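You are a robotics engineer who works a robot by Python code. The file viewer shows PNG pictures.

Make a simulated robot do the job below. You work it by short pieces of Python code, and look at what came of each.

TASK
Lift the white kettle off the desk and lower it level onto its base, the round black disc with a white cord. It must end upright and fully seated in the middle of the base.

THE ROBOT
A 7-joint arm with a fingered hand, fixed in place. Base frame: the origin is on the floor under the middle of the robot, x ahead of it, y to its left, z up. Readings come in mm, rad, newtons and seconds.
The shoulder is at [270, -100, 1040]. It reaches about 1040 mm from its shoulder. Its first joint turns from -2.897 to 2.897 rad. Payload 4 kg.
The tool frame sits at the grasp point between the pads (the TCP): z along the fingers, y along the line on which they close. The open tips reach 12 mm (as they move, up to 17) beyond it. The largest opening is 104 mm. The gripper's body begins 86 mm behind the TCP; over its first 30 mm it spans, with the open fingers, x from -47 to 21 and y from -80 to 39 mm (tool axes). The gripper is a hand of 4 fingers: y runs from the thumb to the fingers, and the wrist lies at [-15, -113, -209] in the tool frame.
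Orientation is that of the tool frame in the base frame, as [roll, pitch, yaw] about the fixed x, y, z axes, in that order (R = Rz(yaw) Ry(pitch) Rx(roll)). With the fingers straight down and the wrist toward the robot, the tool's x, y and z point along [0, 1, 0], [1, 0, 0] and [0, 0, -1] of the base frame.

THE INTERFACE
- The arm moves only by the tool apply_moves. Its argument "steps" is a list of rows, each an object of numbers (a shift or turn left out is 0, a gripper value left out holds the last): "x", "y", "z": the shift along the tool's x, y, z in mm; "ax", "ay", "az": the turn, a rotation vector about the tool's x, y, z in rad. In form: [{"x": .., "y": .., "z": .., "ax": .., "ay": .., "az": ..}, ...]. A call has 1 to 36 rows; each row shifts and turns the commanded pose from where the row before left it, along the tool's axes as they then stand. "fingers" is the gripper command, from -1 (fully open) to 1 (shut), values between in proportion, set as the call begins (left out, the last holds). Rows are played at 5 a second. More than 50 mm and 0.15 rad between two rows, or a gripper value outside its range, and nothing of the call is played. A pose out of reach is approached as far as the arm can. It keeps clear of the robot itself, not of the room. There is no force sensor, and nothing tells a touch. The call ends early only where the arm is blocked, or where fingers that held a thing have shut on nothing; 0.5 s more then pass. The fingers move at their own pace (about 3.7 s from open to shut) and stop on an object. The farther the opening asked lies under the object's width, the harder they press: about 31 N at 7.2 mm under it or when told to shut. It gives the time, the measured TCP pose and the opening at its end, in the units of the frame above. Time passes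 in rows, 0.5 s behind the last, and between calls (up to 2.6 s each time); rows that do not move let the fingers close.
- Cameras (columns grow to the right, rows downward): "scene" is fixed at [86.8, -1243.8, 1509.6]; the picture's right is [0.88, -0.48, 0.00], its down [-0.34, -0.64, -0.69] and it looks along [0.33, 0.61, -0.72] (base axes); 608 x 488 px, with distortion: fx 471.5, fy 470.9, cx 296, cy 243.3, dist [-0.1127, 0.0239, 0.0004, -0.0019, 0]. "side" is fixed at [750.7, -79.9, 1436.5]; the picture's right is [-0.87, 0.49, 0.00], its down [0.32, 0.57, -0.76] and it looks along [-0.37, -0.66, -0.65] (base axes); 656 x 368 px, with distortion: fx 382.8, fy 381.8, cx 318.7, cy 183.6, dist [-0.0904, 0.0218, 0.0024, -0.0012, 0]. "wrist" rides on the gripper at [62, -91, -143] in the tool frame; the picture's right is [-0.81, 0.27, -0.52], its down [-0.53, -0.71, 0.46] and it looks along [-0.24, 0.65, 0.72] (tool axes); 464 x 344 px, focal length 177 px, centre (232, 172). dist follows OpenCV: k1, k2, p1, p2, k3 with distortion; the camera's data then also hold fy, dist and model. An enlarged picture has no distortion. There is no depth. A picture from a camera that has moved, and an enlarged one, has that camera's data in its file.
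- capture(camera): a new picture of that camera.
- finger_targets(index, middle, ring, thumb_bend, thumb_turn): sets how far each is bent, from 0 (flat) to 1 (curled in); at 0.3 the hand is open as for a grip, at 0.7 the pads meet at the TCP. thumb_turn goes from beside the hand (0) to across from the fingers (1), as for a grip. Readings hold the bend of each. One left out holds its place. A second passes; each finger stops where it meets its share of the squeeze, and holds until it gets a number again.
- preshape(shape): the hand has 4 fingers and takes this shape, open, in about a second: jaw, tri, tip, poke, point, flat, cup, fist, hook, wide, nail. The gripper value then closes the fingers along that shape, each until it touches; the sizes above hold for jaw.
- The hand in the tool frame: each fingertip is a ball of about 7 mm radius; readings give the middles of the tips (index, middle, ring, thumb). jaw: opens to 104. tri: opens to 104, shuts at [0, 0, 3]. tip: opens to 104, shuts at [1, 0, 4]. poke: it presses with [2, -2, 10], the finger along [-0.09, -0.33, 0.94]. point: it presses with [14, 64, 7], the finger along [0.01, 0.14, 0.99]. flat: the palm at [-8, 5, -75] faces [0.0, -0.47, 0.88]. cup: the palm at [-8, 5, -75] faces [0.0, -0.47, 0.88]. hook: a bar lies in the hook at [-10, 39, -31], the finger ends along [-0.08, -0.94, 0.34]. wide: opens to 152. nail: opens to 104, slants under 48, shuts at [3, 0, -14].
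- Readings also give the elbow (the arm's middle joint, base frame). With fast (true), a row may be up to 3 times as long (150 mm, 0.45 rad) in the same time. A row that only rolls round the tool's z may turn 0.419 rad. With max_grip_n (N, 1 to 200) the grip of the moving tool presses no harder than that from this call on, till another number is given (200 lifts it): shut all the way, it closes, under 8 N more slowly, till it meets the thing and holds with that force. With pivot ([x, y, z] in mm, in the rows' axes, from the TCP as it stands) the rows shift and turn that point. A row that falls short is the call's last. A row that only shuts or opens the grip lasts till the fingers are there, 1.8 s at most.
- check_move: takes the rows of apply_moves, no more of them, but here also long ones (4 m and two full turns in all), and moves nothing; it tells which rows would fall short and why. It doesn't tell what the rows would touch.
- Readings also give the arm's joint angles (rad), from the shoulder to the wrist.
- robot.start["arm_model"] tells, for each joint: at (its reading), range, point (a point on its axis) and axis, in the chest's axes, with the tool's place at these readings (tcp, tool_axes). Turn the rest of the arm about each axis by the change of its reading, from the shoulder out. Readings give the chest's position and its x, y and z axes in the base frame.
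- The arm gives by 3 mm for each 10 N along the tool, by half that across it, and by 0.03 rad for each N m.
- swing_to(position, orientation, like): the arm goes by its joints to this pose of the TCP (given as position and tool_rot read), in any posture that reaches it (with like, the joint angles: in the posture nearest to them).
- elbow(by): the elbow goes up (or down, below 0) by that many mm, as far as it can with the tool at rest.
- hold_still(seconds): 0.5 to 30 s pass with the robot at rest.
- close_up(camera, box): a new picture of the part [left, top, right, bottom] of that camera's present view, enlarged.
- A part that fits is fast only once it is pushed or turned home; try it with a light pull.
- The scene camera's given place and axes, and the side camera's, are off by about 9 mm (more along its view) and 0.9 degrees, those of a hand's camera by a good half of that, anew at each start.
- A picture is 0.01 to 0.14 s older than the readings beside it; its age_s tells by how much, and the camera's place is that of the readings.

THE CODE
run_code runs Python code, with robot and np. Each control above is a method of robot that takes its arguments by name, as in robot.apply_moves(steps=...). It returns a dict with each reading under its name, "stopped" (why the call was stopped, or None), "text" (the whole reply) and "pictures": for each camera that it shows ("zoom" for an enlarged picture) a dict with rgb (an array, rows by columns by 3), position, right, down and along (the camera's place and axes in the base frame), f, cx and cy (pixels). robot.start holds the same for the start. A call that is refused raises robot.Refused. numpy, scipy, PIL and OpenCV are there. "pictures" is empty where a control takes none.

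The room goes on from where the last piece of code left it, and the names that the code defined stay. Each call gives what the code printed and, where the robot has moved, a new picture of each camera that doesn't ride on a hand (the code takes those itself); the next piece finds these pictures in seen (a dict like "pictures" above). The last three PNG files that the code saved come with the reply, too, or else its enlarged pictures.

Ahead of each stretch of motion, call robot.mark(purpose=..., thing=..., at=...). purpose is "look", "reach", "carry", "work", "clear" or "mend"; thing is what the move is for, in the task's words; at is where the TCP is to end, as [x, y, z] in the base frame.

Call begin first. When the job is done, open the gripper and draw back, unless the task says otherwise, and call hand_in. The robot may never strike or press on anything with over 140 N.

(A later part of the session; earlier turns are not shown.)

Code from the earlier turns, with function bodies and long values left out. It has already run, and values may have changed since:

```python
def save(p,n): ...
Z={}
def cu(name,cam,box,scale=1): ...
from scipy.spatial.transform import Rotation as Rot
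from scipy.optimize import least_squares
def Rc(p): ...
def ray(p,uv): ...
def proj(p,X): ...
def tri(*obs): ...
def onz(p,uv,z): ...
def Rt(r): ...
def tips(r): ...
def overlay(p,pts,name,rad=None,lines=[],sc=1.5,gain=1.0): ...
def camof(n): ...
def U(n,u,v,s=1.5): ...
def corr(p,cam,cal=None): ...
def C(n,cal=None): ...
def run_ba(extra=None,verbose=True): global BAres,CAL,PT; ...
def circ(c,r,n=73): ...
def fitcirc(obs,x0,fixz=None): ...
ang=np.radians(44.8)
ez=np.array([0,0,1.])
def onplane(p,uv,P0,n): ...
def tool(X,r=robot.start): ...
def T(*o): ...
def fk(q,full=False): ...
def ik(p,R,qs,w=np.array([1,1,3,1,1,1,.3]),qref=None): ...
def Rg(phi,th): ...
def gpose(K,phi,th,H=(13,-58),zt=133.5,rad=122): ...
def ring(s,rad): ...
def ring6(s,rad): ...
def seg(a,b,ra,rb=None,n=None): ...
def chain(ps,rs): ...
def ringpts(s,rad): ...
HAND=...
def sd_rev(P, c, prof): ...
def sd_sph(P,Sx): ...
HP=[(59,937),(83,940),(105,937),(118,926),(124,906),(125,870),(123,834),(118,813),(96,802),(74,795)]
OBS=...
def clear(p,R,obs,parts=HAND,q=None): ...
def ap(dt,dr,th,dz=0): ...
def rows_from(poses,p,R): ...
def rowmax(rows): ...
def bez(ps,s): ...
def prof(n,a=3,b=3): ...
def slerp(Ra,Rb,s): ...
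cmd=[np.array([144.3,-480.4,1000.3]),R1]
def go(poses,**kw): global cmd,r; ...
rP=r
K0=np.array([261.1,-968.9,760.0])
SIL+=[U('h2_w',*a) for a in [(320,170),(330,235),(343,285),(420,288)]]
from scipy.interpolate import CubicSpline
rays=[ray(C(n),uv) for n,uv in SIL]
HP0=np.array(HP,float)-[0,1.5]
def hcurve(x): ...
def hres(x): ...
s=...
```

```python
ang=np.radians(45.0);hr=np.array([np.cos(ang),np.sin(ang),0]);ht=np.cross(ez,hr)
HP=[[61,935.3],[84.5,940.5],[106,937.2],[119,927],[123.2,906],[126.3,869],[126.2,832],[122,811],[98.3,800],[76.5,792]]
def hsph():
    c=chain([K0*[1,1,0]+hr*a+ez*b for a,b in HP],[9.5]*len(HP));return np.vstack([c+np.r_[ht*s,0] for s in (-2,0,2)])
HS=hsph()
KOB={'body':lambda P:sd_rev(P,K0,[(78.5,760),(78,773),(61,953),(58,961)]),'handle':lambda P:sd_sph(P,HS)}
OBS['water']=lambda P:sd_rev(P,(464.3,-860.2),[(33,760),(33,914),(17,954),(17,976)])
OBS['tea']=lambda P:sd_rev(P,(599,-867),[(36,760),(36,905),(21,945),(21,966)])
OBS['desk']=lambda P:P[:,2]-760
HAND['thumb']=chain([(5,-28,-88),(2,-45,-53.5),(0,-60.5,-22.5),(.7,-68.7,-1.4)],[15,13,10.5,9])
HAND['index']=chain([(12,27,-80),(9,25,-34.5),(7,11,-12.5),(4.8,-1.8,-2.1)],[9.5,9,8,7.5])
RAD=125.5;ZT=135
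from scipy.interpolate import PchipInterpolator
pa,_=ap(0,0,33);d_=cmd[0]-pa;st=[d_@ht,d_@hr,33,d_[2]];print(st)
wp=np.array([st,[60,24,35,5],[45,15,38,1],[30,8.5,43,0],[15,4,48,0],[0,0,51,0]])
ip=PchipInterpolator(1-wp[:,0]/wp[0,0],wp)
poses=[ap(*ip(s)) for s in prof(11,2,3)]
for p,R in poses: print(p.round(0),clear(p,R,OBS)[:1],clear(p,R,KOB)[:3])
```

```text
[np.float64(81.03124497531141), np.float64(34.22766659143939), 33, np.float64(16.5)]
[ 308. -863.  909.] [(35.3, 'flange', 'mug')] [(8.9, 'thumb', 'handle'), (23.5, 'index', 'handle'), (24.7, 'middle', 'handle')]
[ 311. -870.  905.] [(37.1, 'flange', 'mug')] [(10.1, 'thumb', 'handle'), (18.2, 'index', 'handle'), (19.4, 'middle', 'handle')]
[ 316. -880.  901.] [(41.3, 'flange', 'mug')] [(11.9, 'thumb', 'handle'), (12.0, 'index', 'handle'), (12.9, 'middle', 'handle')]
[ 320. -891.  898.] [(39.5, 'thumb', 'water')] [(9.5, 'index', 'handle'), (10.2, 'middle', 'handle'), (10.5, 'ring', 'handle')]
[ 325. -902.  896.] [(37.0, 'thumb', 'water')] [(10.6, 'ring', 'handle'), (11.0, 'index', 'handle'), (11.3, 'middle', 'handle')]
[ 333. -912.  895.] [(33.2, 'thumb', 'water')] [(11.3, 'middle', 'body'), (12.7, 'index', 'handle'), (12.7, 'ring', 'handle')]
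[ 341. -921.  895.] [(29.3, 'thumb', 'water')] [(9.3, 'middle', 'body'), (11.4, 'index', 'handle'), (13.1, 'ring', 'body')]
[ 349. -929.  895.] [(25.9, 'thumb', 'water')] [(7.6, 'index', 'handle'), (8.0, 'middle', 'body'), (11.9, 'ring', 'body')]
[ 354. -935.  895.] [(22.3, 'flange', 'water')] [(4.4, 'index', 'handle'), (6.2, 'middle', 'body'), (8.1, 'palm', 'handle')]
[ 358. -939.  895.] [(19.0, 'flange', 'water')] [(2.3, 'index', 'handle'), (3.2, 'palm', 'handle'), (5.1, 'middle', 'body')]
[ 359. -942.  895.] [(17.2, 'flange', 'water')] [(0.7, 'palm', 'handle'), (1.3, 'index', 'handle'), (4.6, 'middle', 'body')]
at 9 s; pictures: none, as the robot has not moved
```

```python
robot.mark(purpose='reach',thing='white kettle',at=[round(float(a)) for a in poses[-1][0]])
r=go(poses);rG=r
cu('in_sc','scene',[280,245,390,335]);overlay(C('in_sc'),[PT['hingeL'],PT['hingeR']],'in_sc.png',sc=1.7,gain=1.6)
cu('in_w','wrist',[90,90,330,290]);overlay(C('in_w'),[PT['hingeL'],PT['hingeR'],PT['knob']],'in_w.png',sc=2.5,gain=1.5)
cu('in_si','side',[265,70,365,170]);overlay(C('in_si'),[PT['hingeL'],PT['hingeR']],'in_si.png',sc=1.5,gain=1.3)
```

```text
t: 12.2
position: [358.7, -940.4, 897.5]
tool_rot: [1.881, -1.569, -0.205]
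opening: 50.4
shape: fingers
bend: [0.74, 0.74, 0.74, 0.21, 0.98]
fingertips: [[4.8, -1.8, -2.1], [-9.9, -1.6, -3.4], [-26.7, -0.9, -7.0], [2.1, -67.1, -1.3]]
joint angles: [1.047, 1.194, -0.393, 1.407, -2.028, 0.97, -1.868]
elbow: [461.3, -461.8, 1162.2]
joints allow a turn about the tool's z of: [3.316, -3.316]
chest position: [271.4, -3.9, 1039.5]
chest axes: [[1.0, 0.0, -0.0015], [0.0, 1.0, 0.0026], [0.0015, -0.0026, 1.0]]
off [-0.606  1.105  2.5  ] [0.    0.002 0.   ]
in_sc 2522.1 92.9 -9.3 (486, 608, 3)
in_w 304.5 269.8 141.0 (344, 464, 3)
in_si 1405.0 341.4 422.8 (373, 656, 3)
at 12 s; pictures: scene, side, in_sc.png, in_w.png, in_si.png
```

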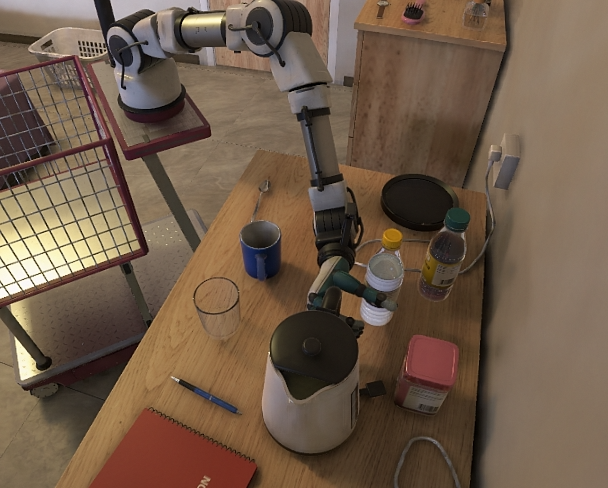

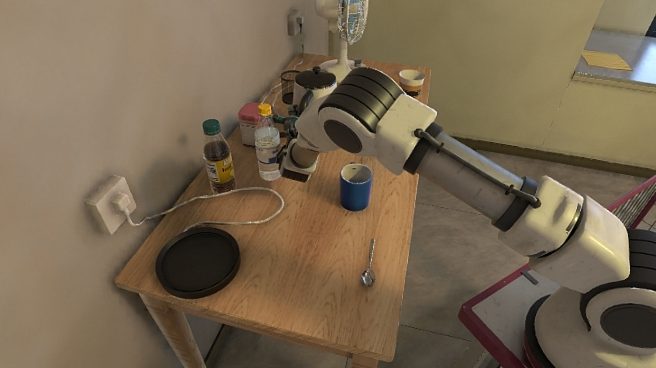

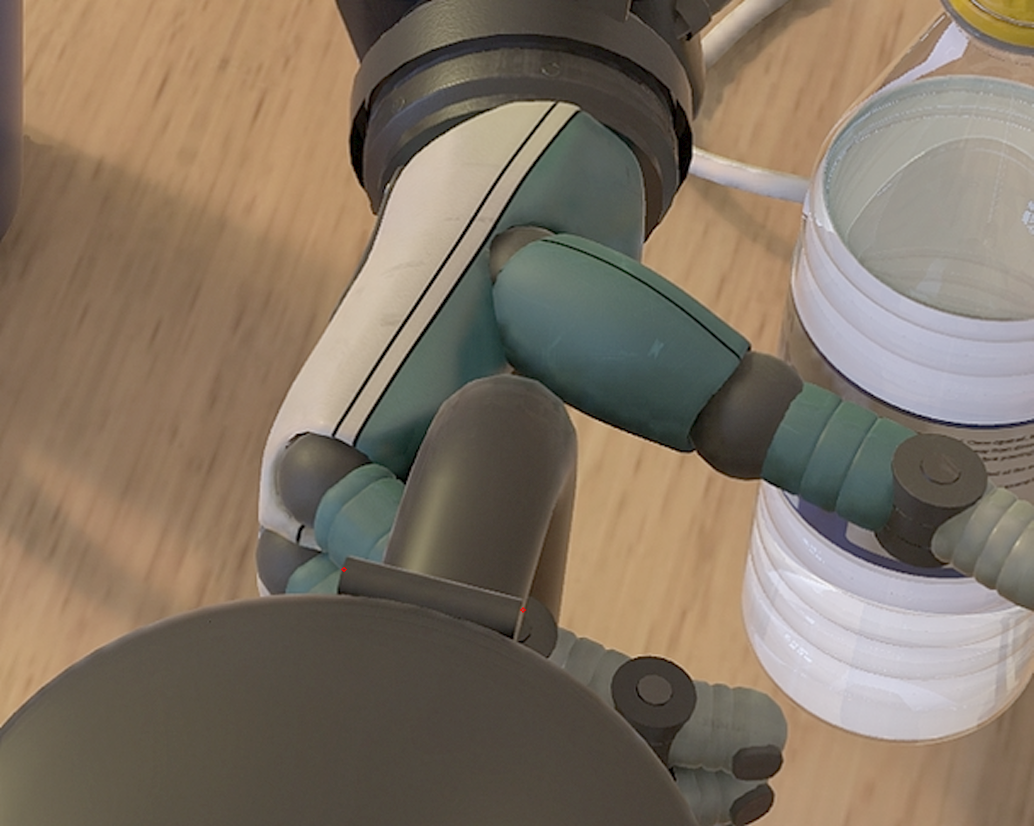

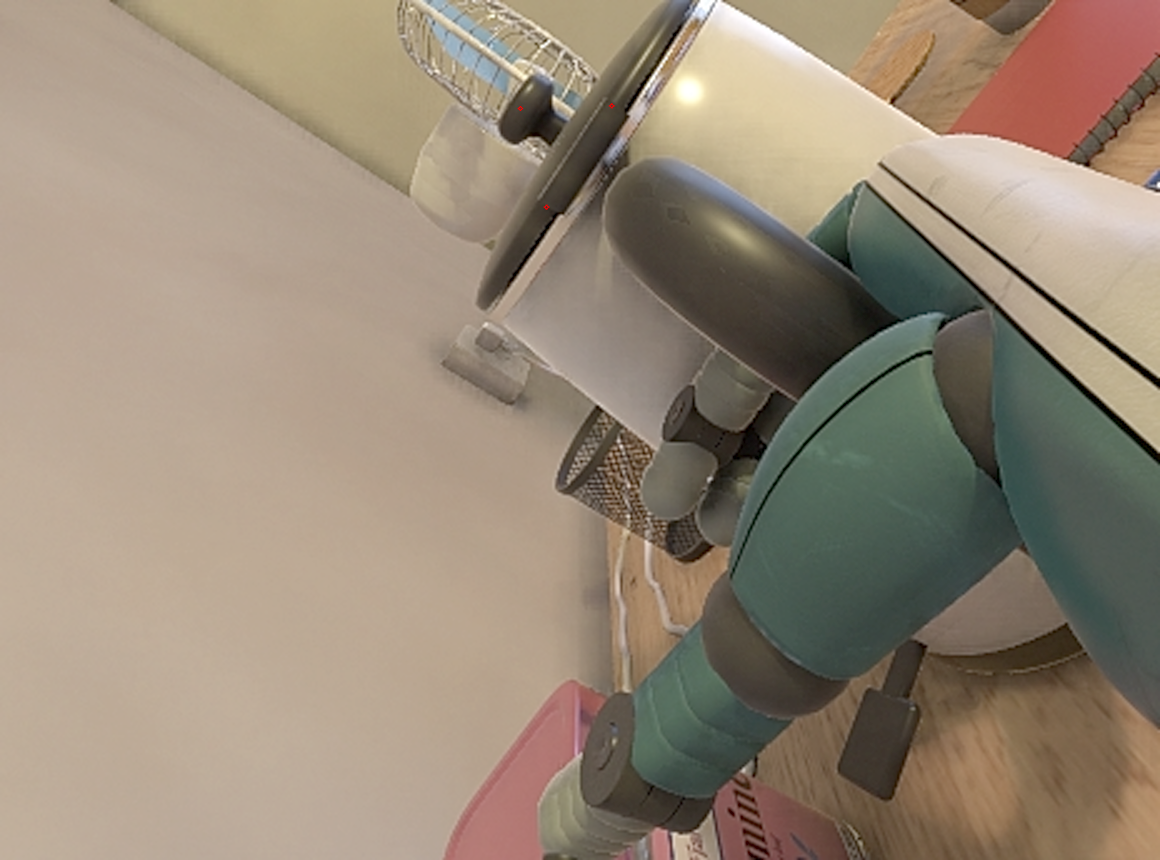

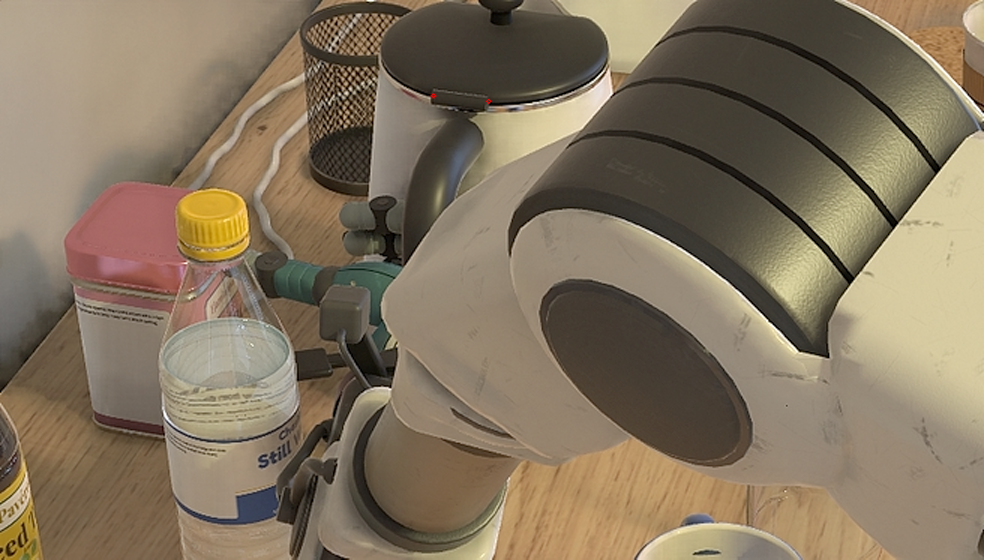

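```python
r=robot.finger_targets(index=1,middle=1,ring=1,thumb_bend=.3);print(r['text'])
def look3(tag):
    cu(tag+'_sc','scene',[280,245,390,335]);overlay(C(tag+'_sc'),[PT['hingeL'],PT['hingeR']],tag+'_sc.png',sc=1.7,gain=1.6)
    cu(tag+'_w','wrist',[90,90,330,290]);overlay(C(tag+'_w'),[PT['hingeL'],PT['hingeR'],PT['knob']],tag+'_w.png',sc=2.5,gain=1.5)
    cu(tag+'_si','side',[265,70,365,170]);overlay(C(tag+'_si'),[PT['hingeL'],PT['hingeR']],tag+'_si.png',sc=1.5,gain=1.3)
look3('cl')
```

```text
t: 13.5
position: [358.7, -940.5, 897.5]
tool_rot: [1.881, -1.569, -0.205]
opening: 33.5
shape: fingers
bend: [0.83, 0.88, 0.89, 0.34, 0.99]
fingertips: [[4.0, -15.7, -20.2], [-9.0, -21.1, -32.7], [-22.9, -24.8, -38.6], [-0.3, -60.8, 0.9]]
joint angles: [1.047, 1.194, -0.394, 1.407, -2.03, 0.97, -1.866]
elbow: [461.3, -461.8, 1162.2]
chest position: [271.4, -3.9, 1039.5]
chest axes: [[1.0, 0.0, -0.0015], [0.0, 1.0, 0.0026], [0.0015, -0.0026, 1.0]]
cl_sc 2522.1 92.9 -9.3 (486, 608, 3)
cl_w 304.5 269.8 141.0 (344, 464, 3)
cl_si 1405.0 341.4 422.8 (373, 656, 3)
at 13 s; pictures: scene, side, cl_sc.png, cl_w.png, cl_si.png
```

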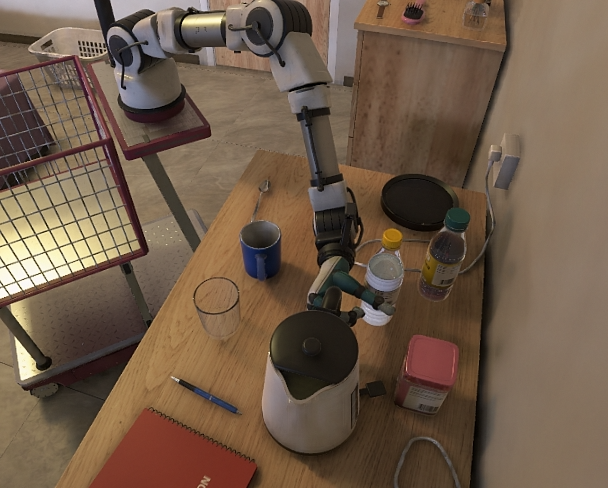

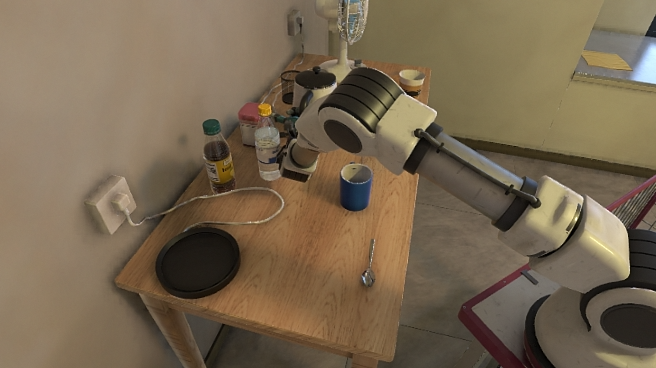

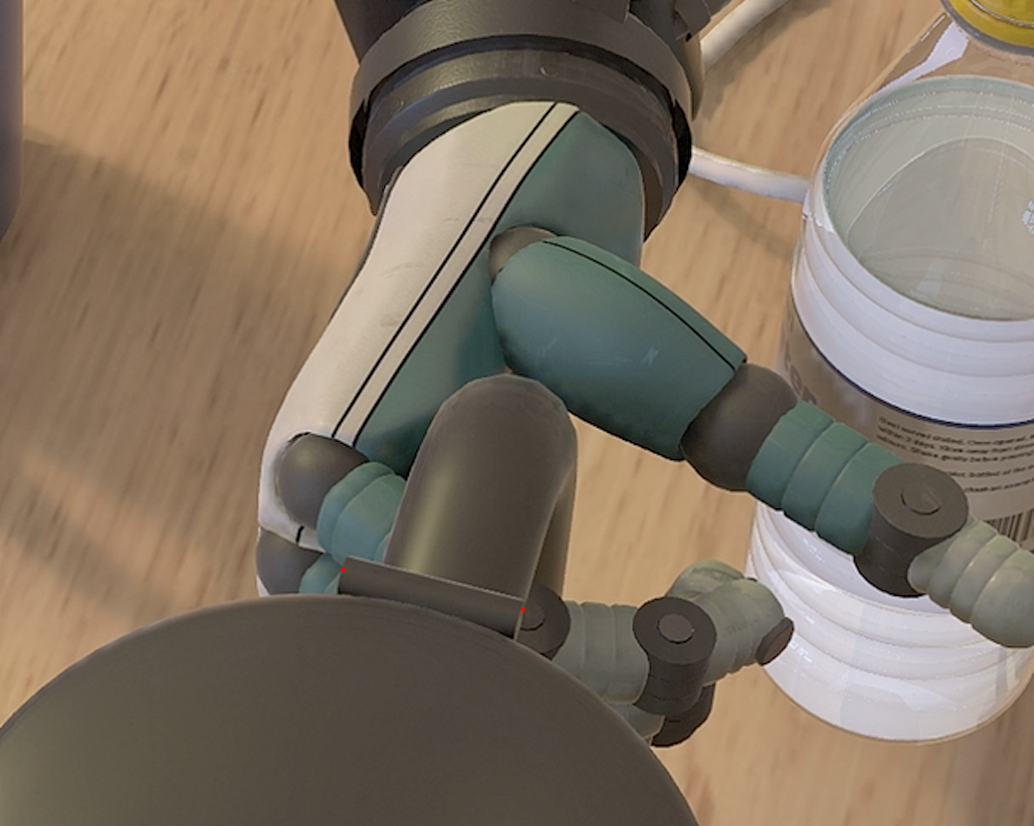

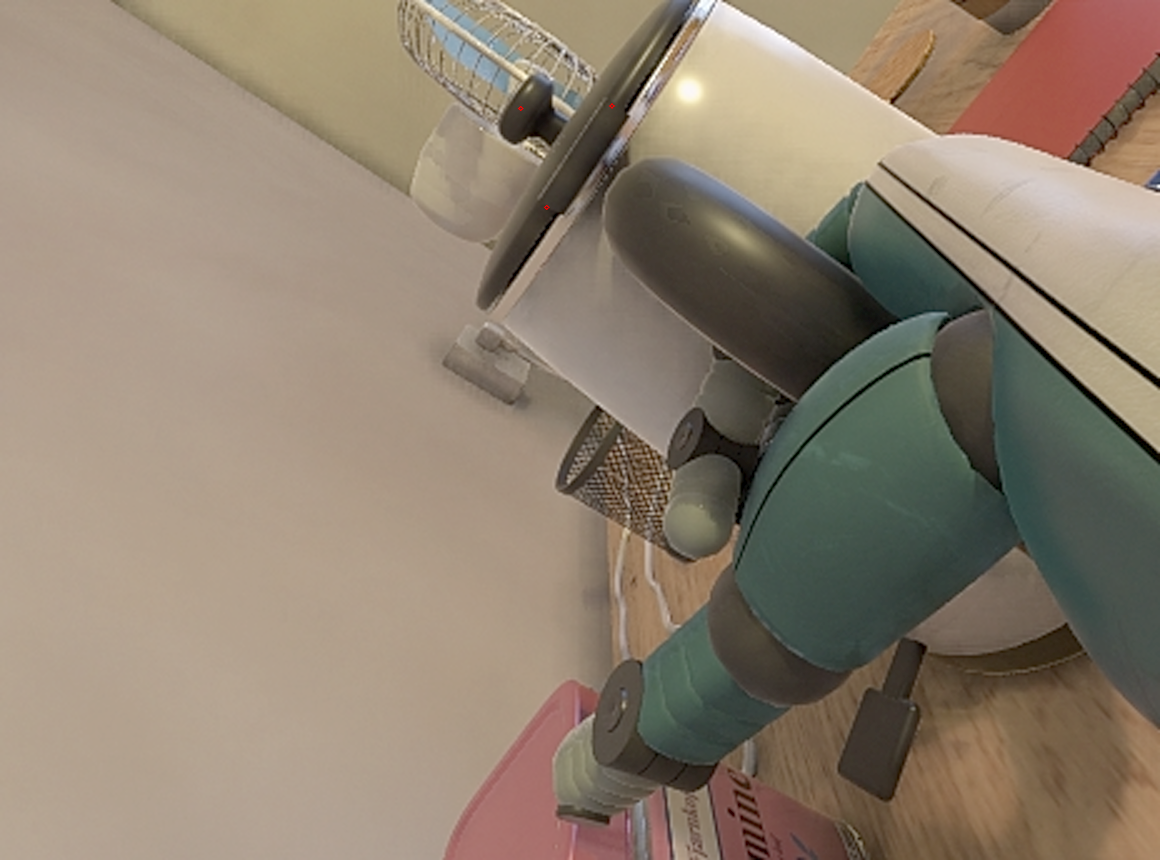

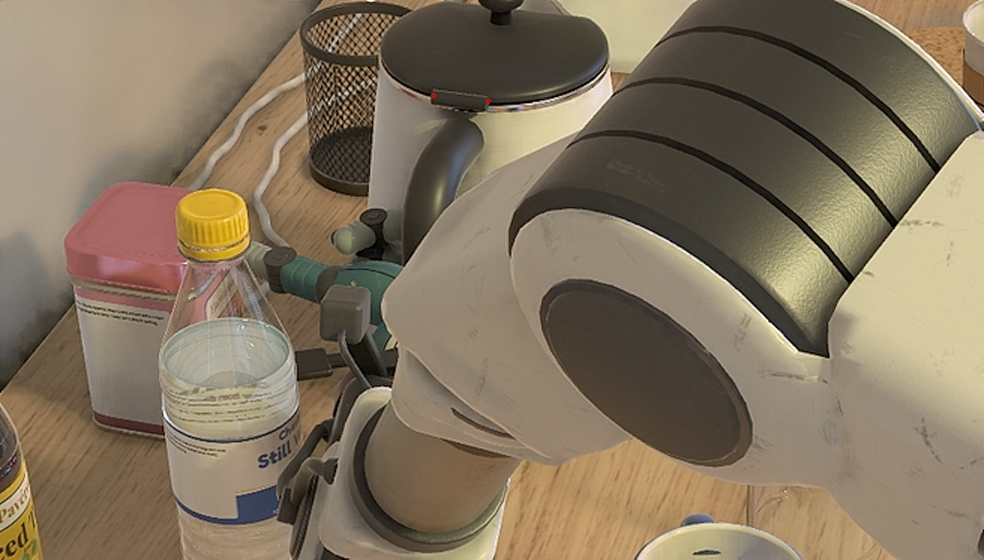

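```python
c=robot.check_move(steps=[{'x':0}]);print(c['text'],c.keys())
look3('cl2')
```

```text
every row is in reach
fingertips at the last pose, as now bent (base frame): [[372.0, -919.0, 901.0], [376.0, -906.0, 888.0], [378.0, -900.0, 874.0], [418.0, -936.0, 897.0]] dict_keys(['stopped', 'text', 'every row is in reach', 'fingertips at the last pose, as now bent (base frame)', 'pictures'])
cl2_sc 2522.1 92.9 -9.3 (486, 608, 3)
cl2_w 304.5 269.8 141.0 (344, 464, 3)
cl2_si 1405.0 341.4 422.8 (373, 656, 3)
at 13 s; pictures: scene, side, cl2_sc.png, cl2_w.png, cl2_si.png
```

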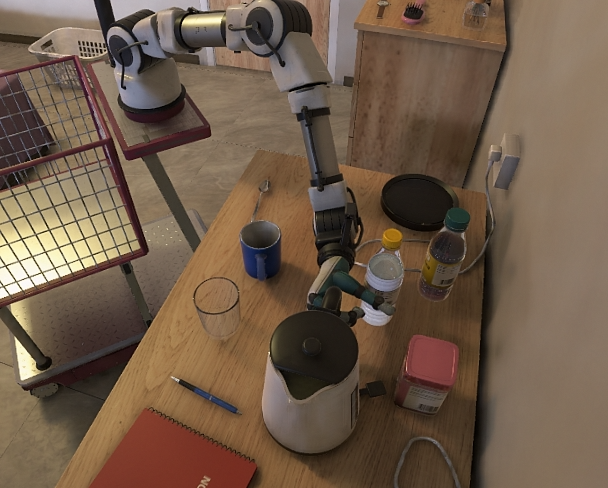

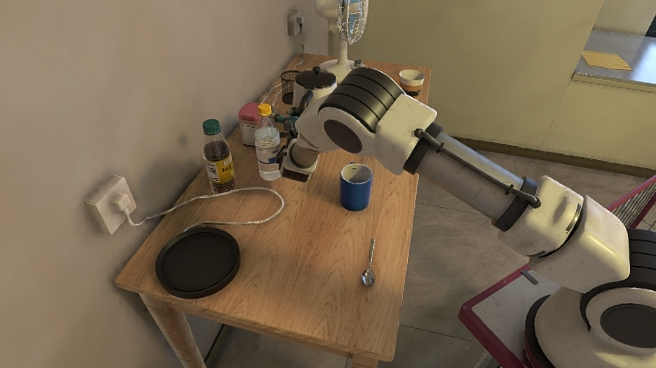

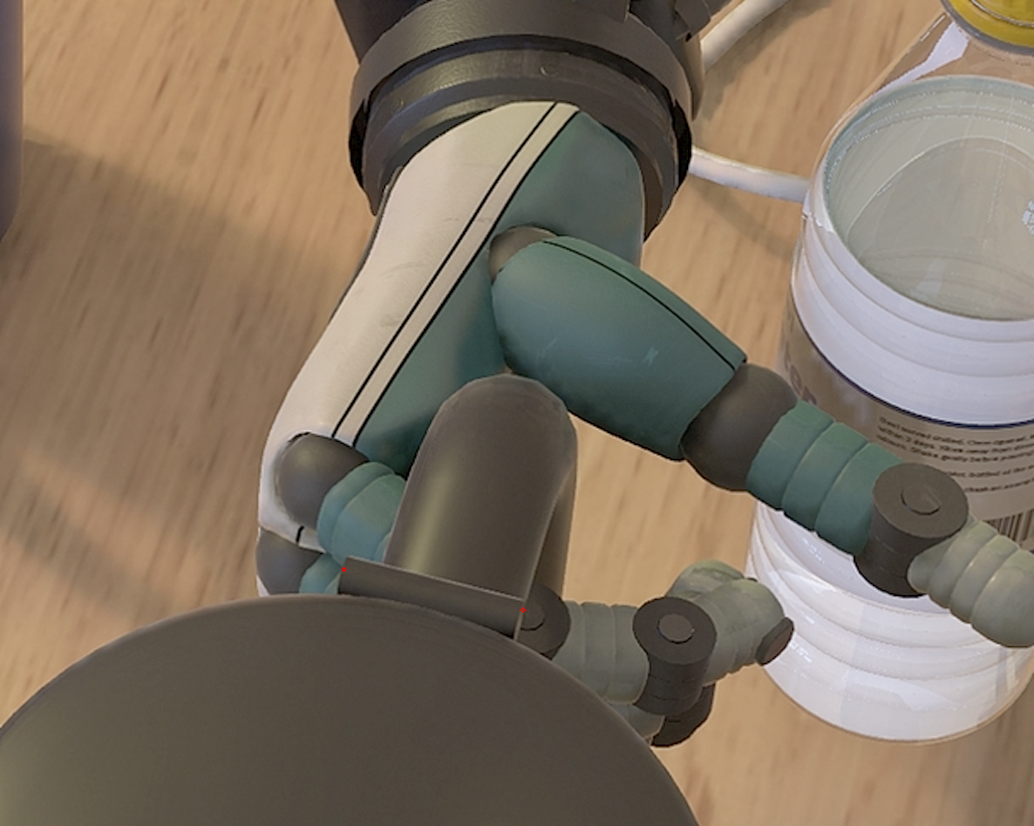

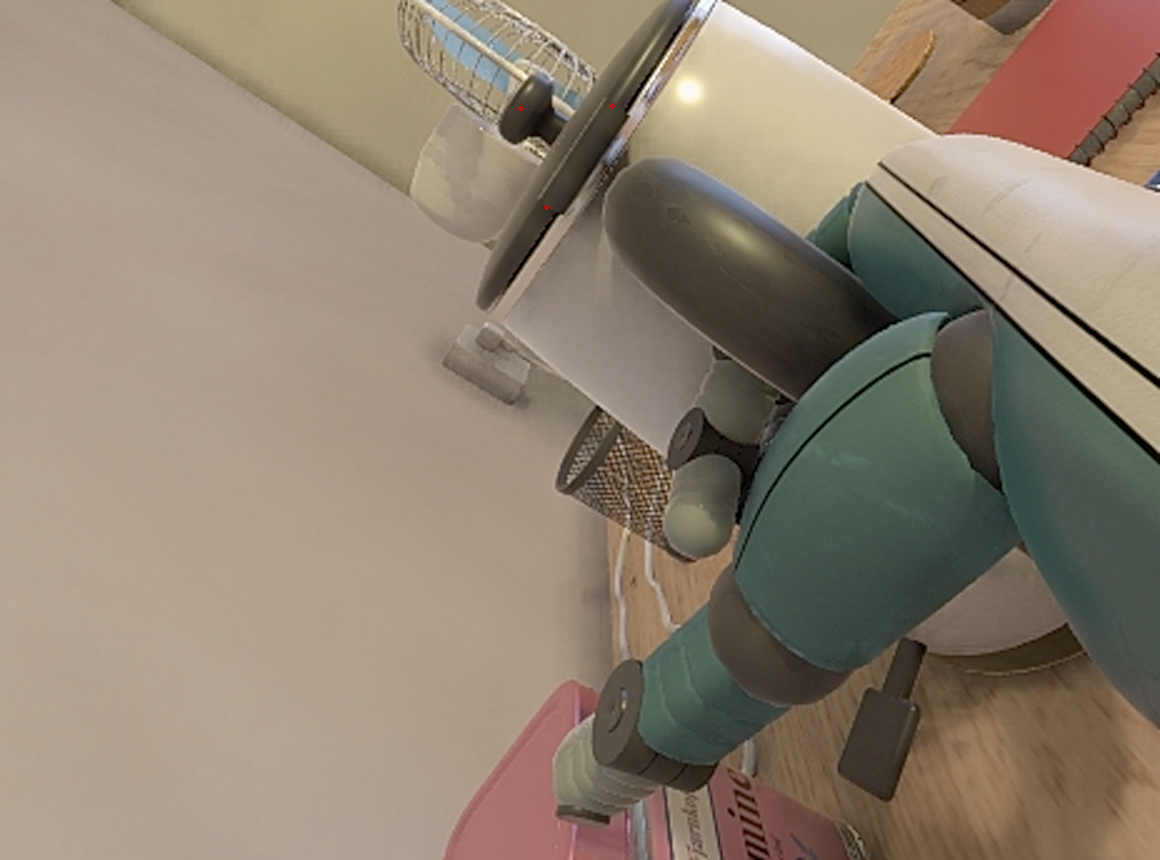

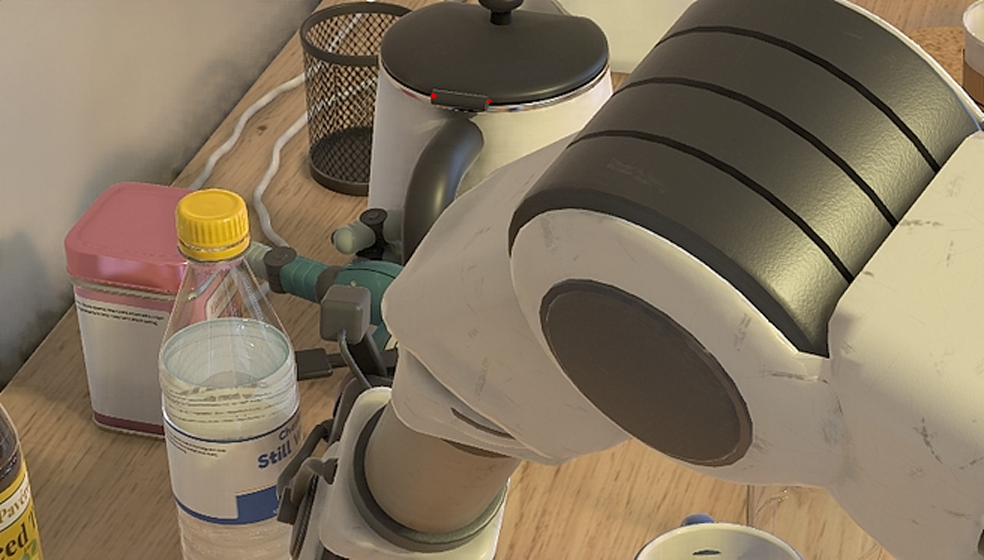

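```python
pT=cmd[0]-hr*6-ht*1
robot.mark(purpose='reach',thing='white kettle',at=[round(float(a)) for a in pT])
r=go([(pT,cmd[1])])
r=robot.finger_targets(index=1,middle=1,ring=1);print(r['text'])
look3('cl3')
```

```text
t: 14.2
position: [355.1, -946.4, 897.3]
tool_rot: [0.881, -1.569, 0.795]
opening: 38.5
shape: fingers
bend: [0.87, 0.93, 0.93, 0.34, 1.0]
fingertips: [[4.5, -18.1, -31.6], [-9.0, -16.1, -44.9], [-23.6, -21.2, -50.2], [-0.3, -60.8, 0.9]]
joint angles: [1.056, 1.201, -0.396, 1.391, -2.03, 0.962, -1.871]
elbow: [458.6, -462.3, 1157.2]
joints allow a turn about the tool's z of: [3.316, -3.316]
chest position: [271.4, -3.9, 1039.5]
chest axes: [[1.0, 0.0001, -0.0015], [-0.0001, 1.0, 0.0026], [0.0015, -0.0026, 1.0]]
off [-0.671  0.055  2.3  ] [-0.001  0.001  0.   ]
t: 15.5
position: [357.1, -946.0, 897.5]
tool_rot: [-0.96, -1.56, 2.629]
opening: 56.3
shape: fingers
bend: [0.96, 0.99, 1.0, 0.34, 1.0]
fingertips: [[4.6, -12.0, -51.0], [-10.9, -6.9, -57.0], [-24.0, -9.4, -62.6], [-0.3, -60.8, 0.9]]
joint angles: [1.054, 1.201, -0.393, 1.388, -2.021, 0.962, -1.873]
elbow: [458.6, -462.3, 1157.2]
chest position: [271.5, -3.8, 1039.5]
chest axes: [[1.0, 0.0001, -0.0016], [-0.0001, 1.0, 0.0025], [0.0016, -0.0025, 1.0]]
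cl3_sc 2522.1 92.9 -9.3 (486, 608, 3)
cl3_w 304.5 269.8 141.0 (344, 464, 3)
cl3_si 1405.0 341.4 422.8 (373, 656, 3)
at 15 s; pictures: scene, side, cl3_sc.png, cl3_w.png, cl3_si.png
```

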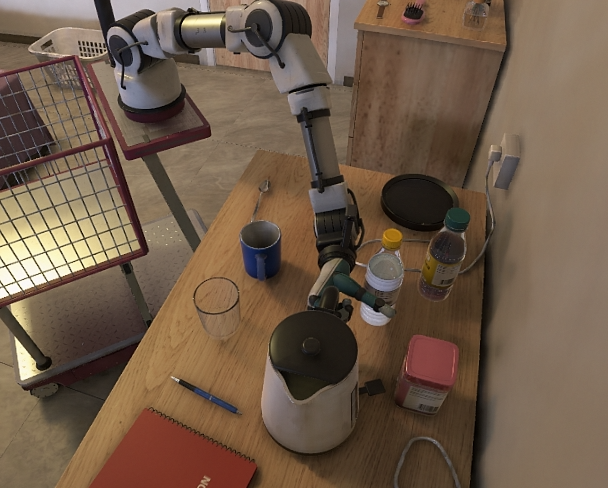

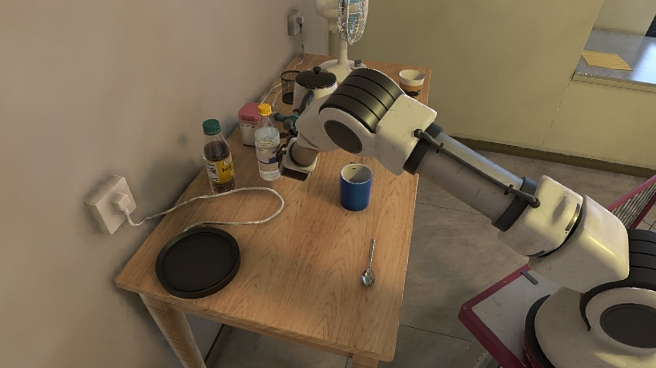

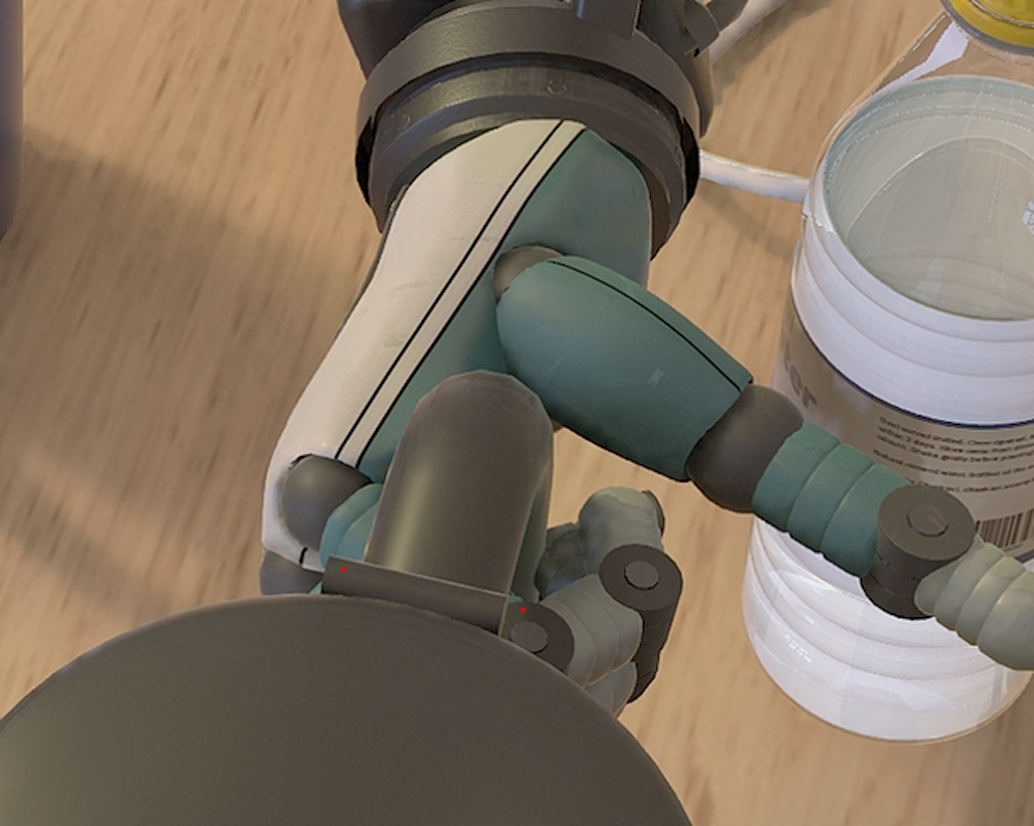

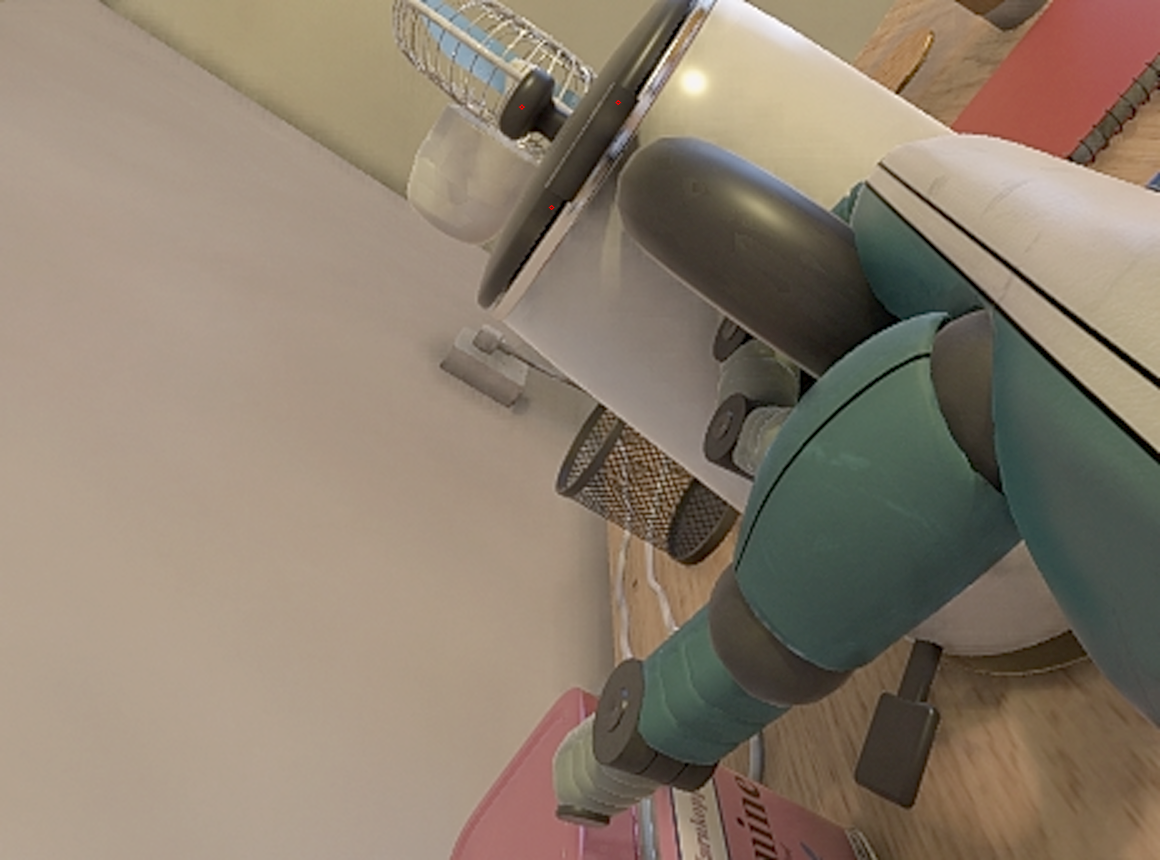

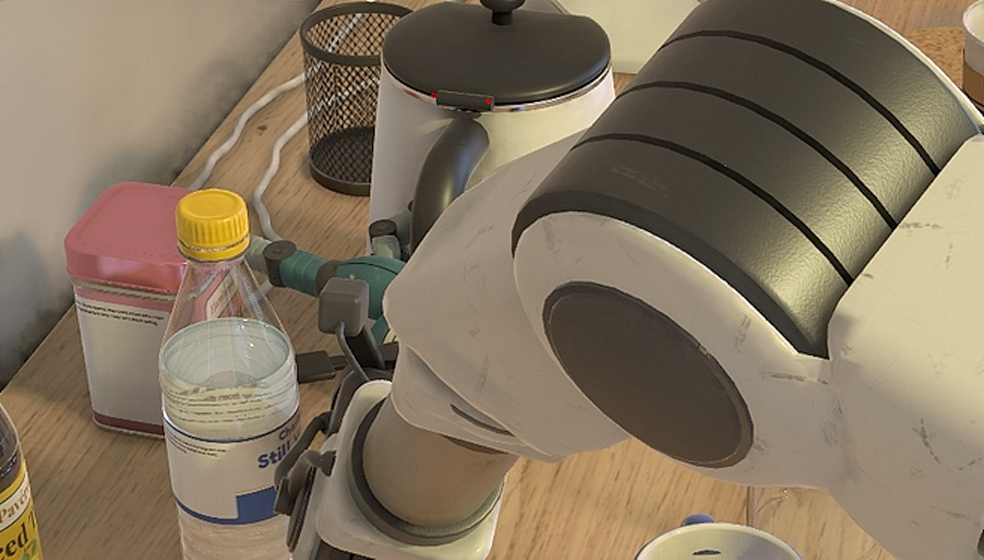

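```python
rC=r
Z['c_w']=robot.capture(camera='wrist')['pictures']['wrist']
cu('c_sc','scene',[240,265,400,465])
def about(pose,c,rv,d=0):
    Q=Rot.from_rotvec(rv).as_matrix();return (c+Q@(pose[0]-c)+d,Q@pose[1])
hc=K0+hr*125+ez*125
# nose up = the body (at -hr) rises: turn about +ht
print(np.cross(ht,-hr))
poses=[about(cmd,hc,ht*np.radians(3)*min(1,s*2.5),ez*35*s+ht*4*s) for s in prof(7,3,2)]
print(clear(*poses[-1],OBS)[:3])
pB,RB=gpose(np.array([729.5,-652.5,772]),np.radians(65),np.radians(51),H=(3,-70),rad=125,zt=137)
robot.mark(purpose='carry',thing='white kettle',at=[round(float(a)) for a in pB])
r=go(poses);rL=r
cu('l_sc','scene',[240,265,400,465]);overlay(C('l_sc'),[],'l_sc.png',sc=2,gain=1.4)
cu('l_w','wrist',[130,70,340,310]);overlay(C('l_w'),[],'l_w.png',sc=2.5,gain=1.5)
cu('l_si','side',[265,50,365,160]);overlay(C('l_si'),[],'l_si.png',sc=2,gain=1.3)
```

```text
c_sc 1106.6 244.8 -51.1 (486, 608, 3)
[ 0. -0.  1.]
[(21.3, 'flange', 'water'), (32.1, 'thumb', 'water'), (35.5, 'palm', 'water')]
t: 17.4
position: [353.6, -943.7, 933.8]
tool_rot: [0.706, -1.526, 0.97]
opening: 63.7
shape: fingers
bend: [0.99, 1.0, 1.0, 0.34, 1.0]
fingertips: [[5.3, -6.7, -55.5], [-9.8, -7.3, -56.8], [-24.3, -10.6, -61.3], [-0.3, -60.8, 0.9]]
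joint angles: [1.033, 1.15, -0.431, 1.435, -2.046, 0.974, -1.861]
elbow: [461.2, -455.4, 1178.8]
joints allow a turn about the tool's z of: [3.491, -3.316]
chest position: [271.4, -3.5, 1039.5]
chest axes: [[1.0, 0.0, -0.0016], [0.0, 1.0, 0.0031], [0.0016, -0.0031, 1.0]]
off [ 0.247 -0.485  1.606] [ 0.    -0.012  0.001]
l_sc 1106.6 244.8 -51.1 (486, 608, 3)
l_w 253.7 227.7 146.2 (344, 464, 3)
l_si 1271.1 340.3 451.5 (373, 656, 3)
at 17 s; pictures: scene, side, l_sc.png, l_w.png, l_si.png
```

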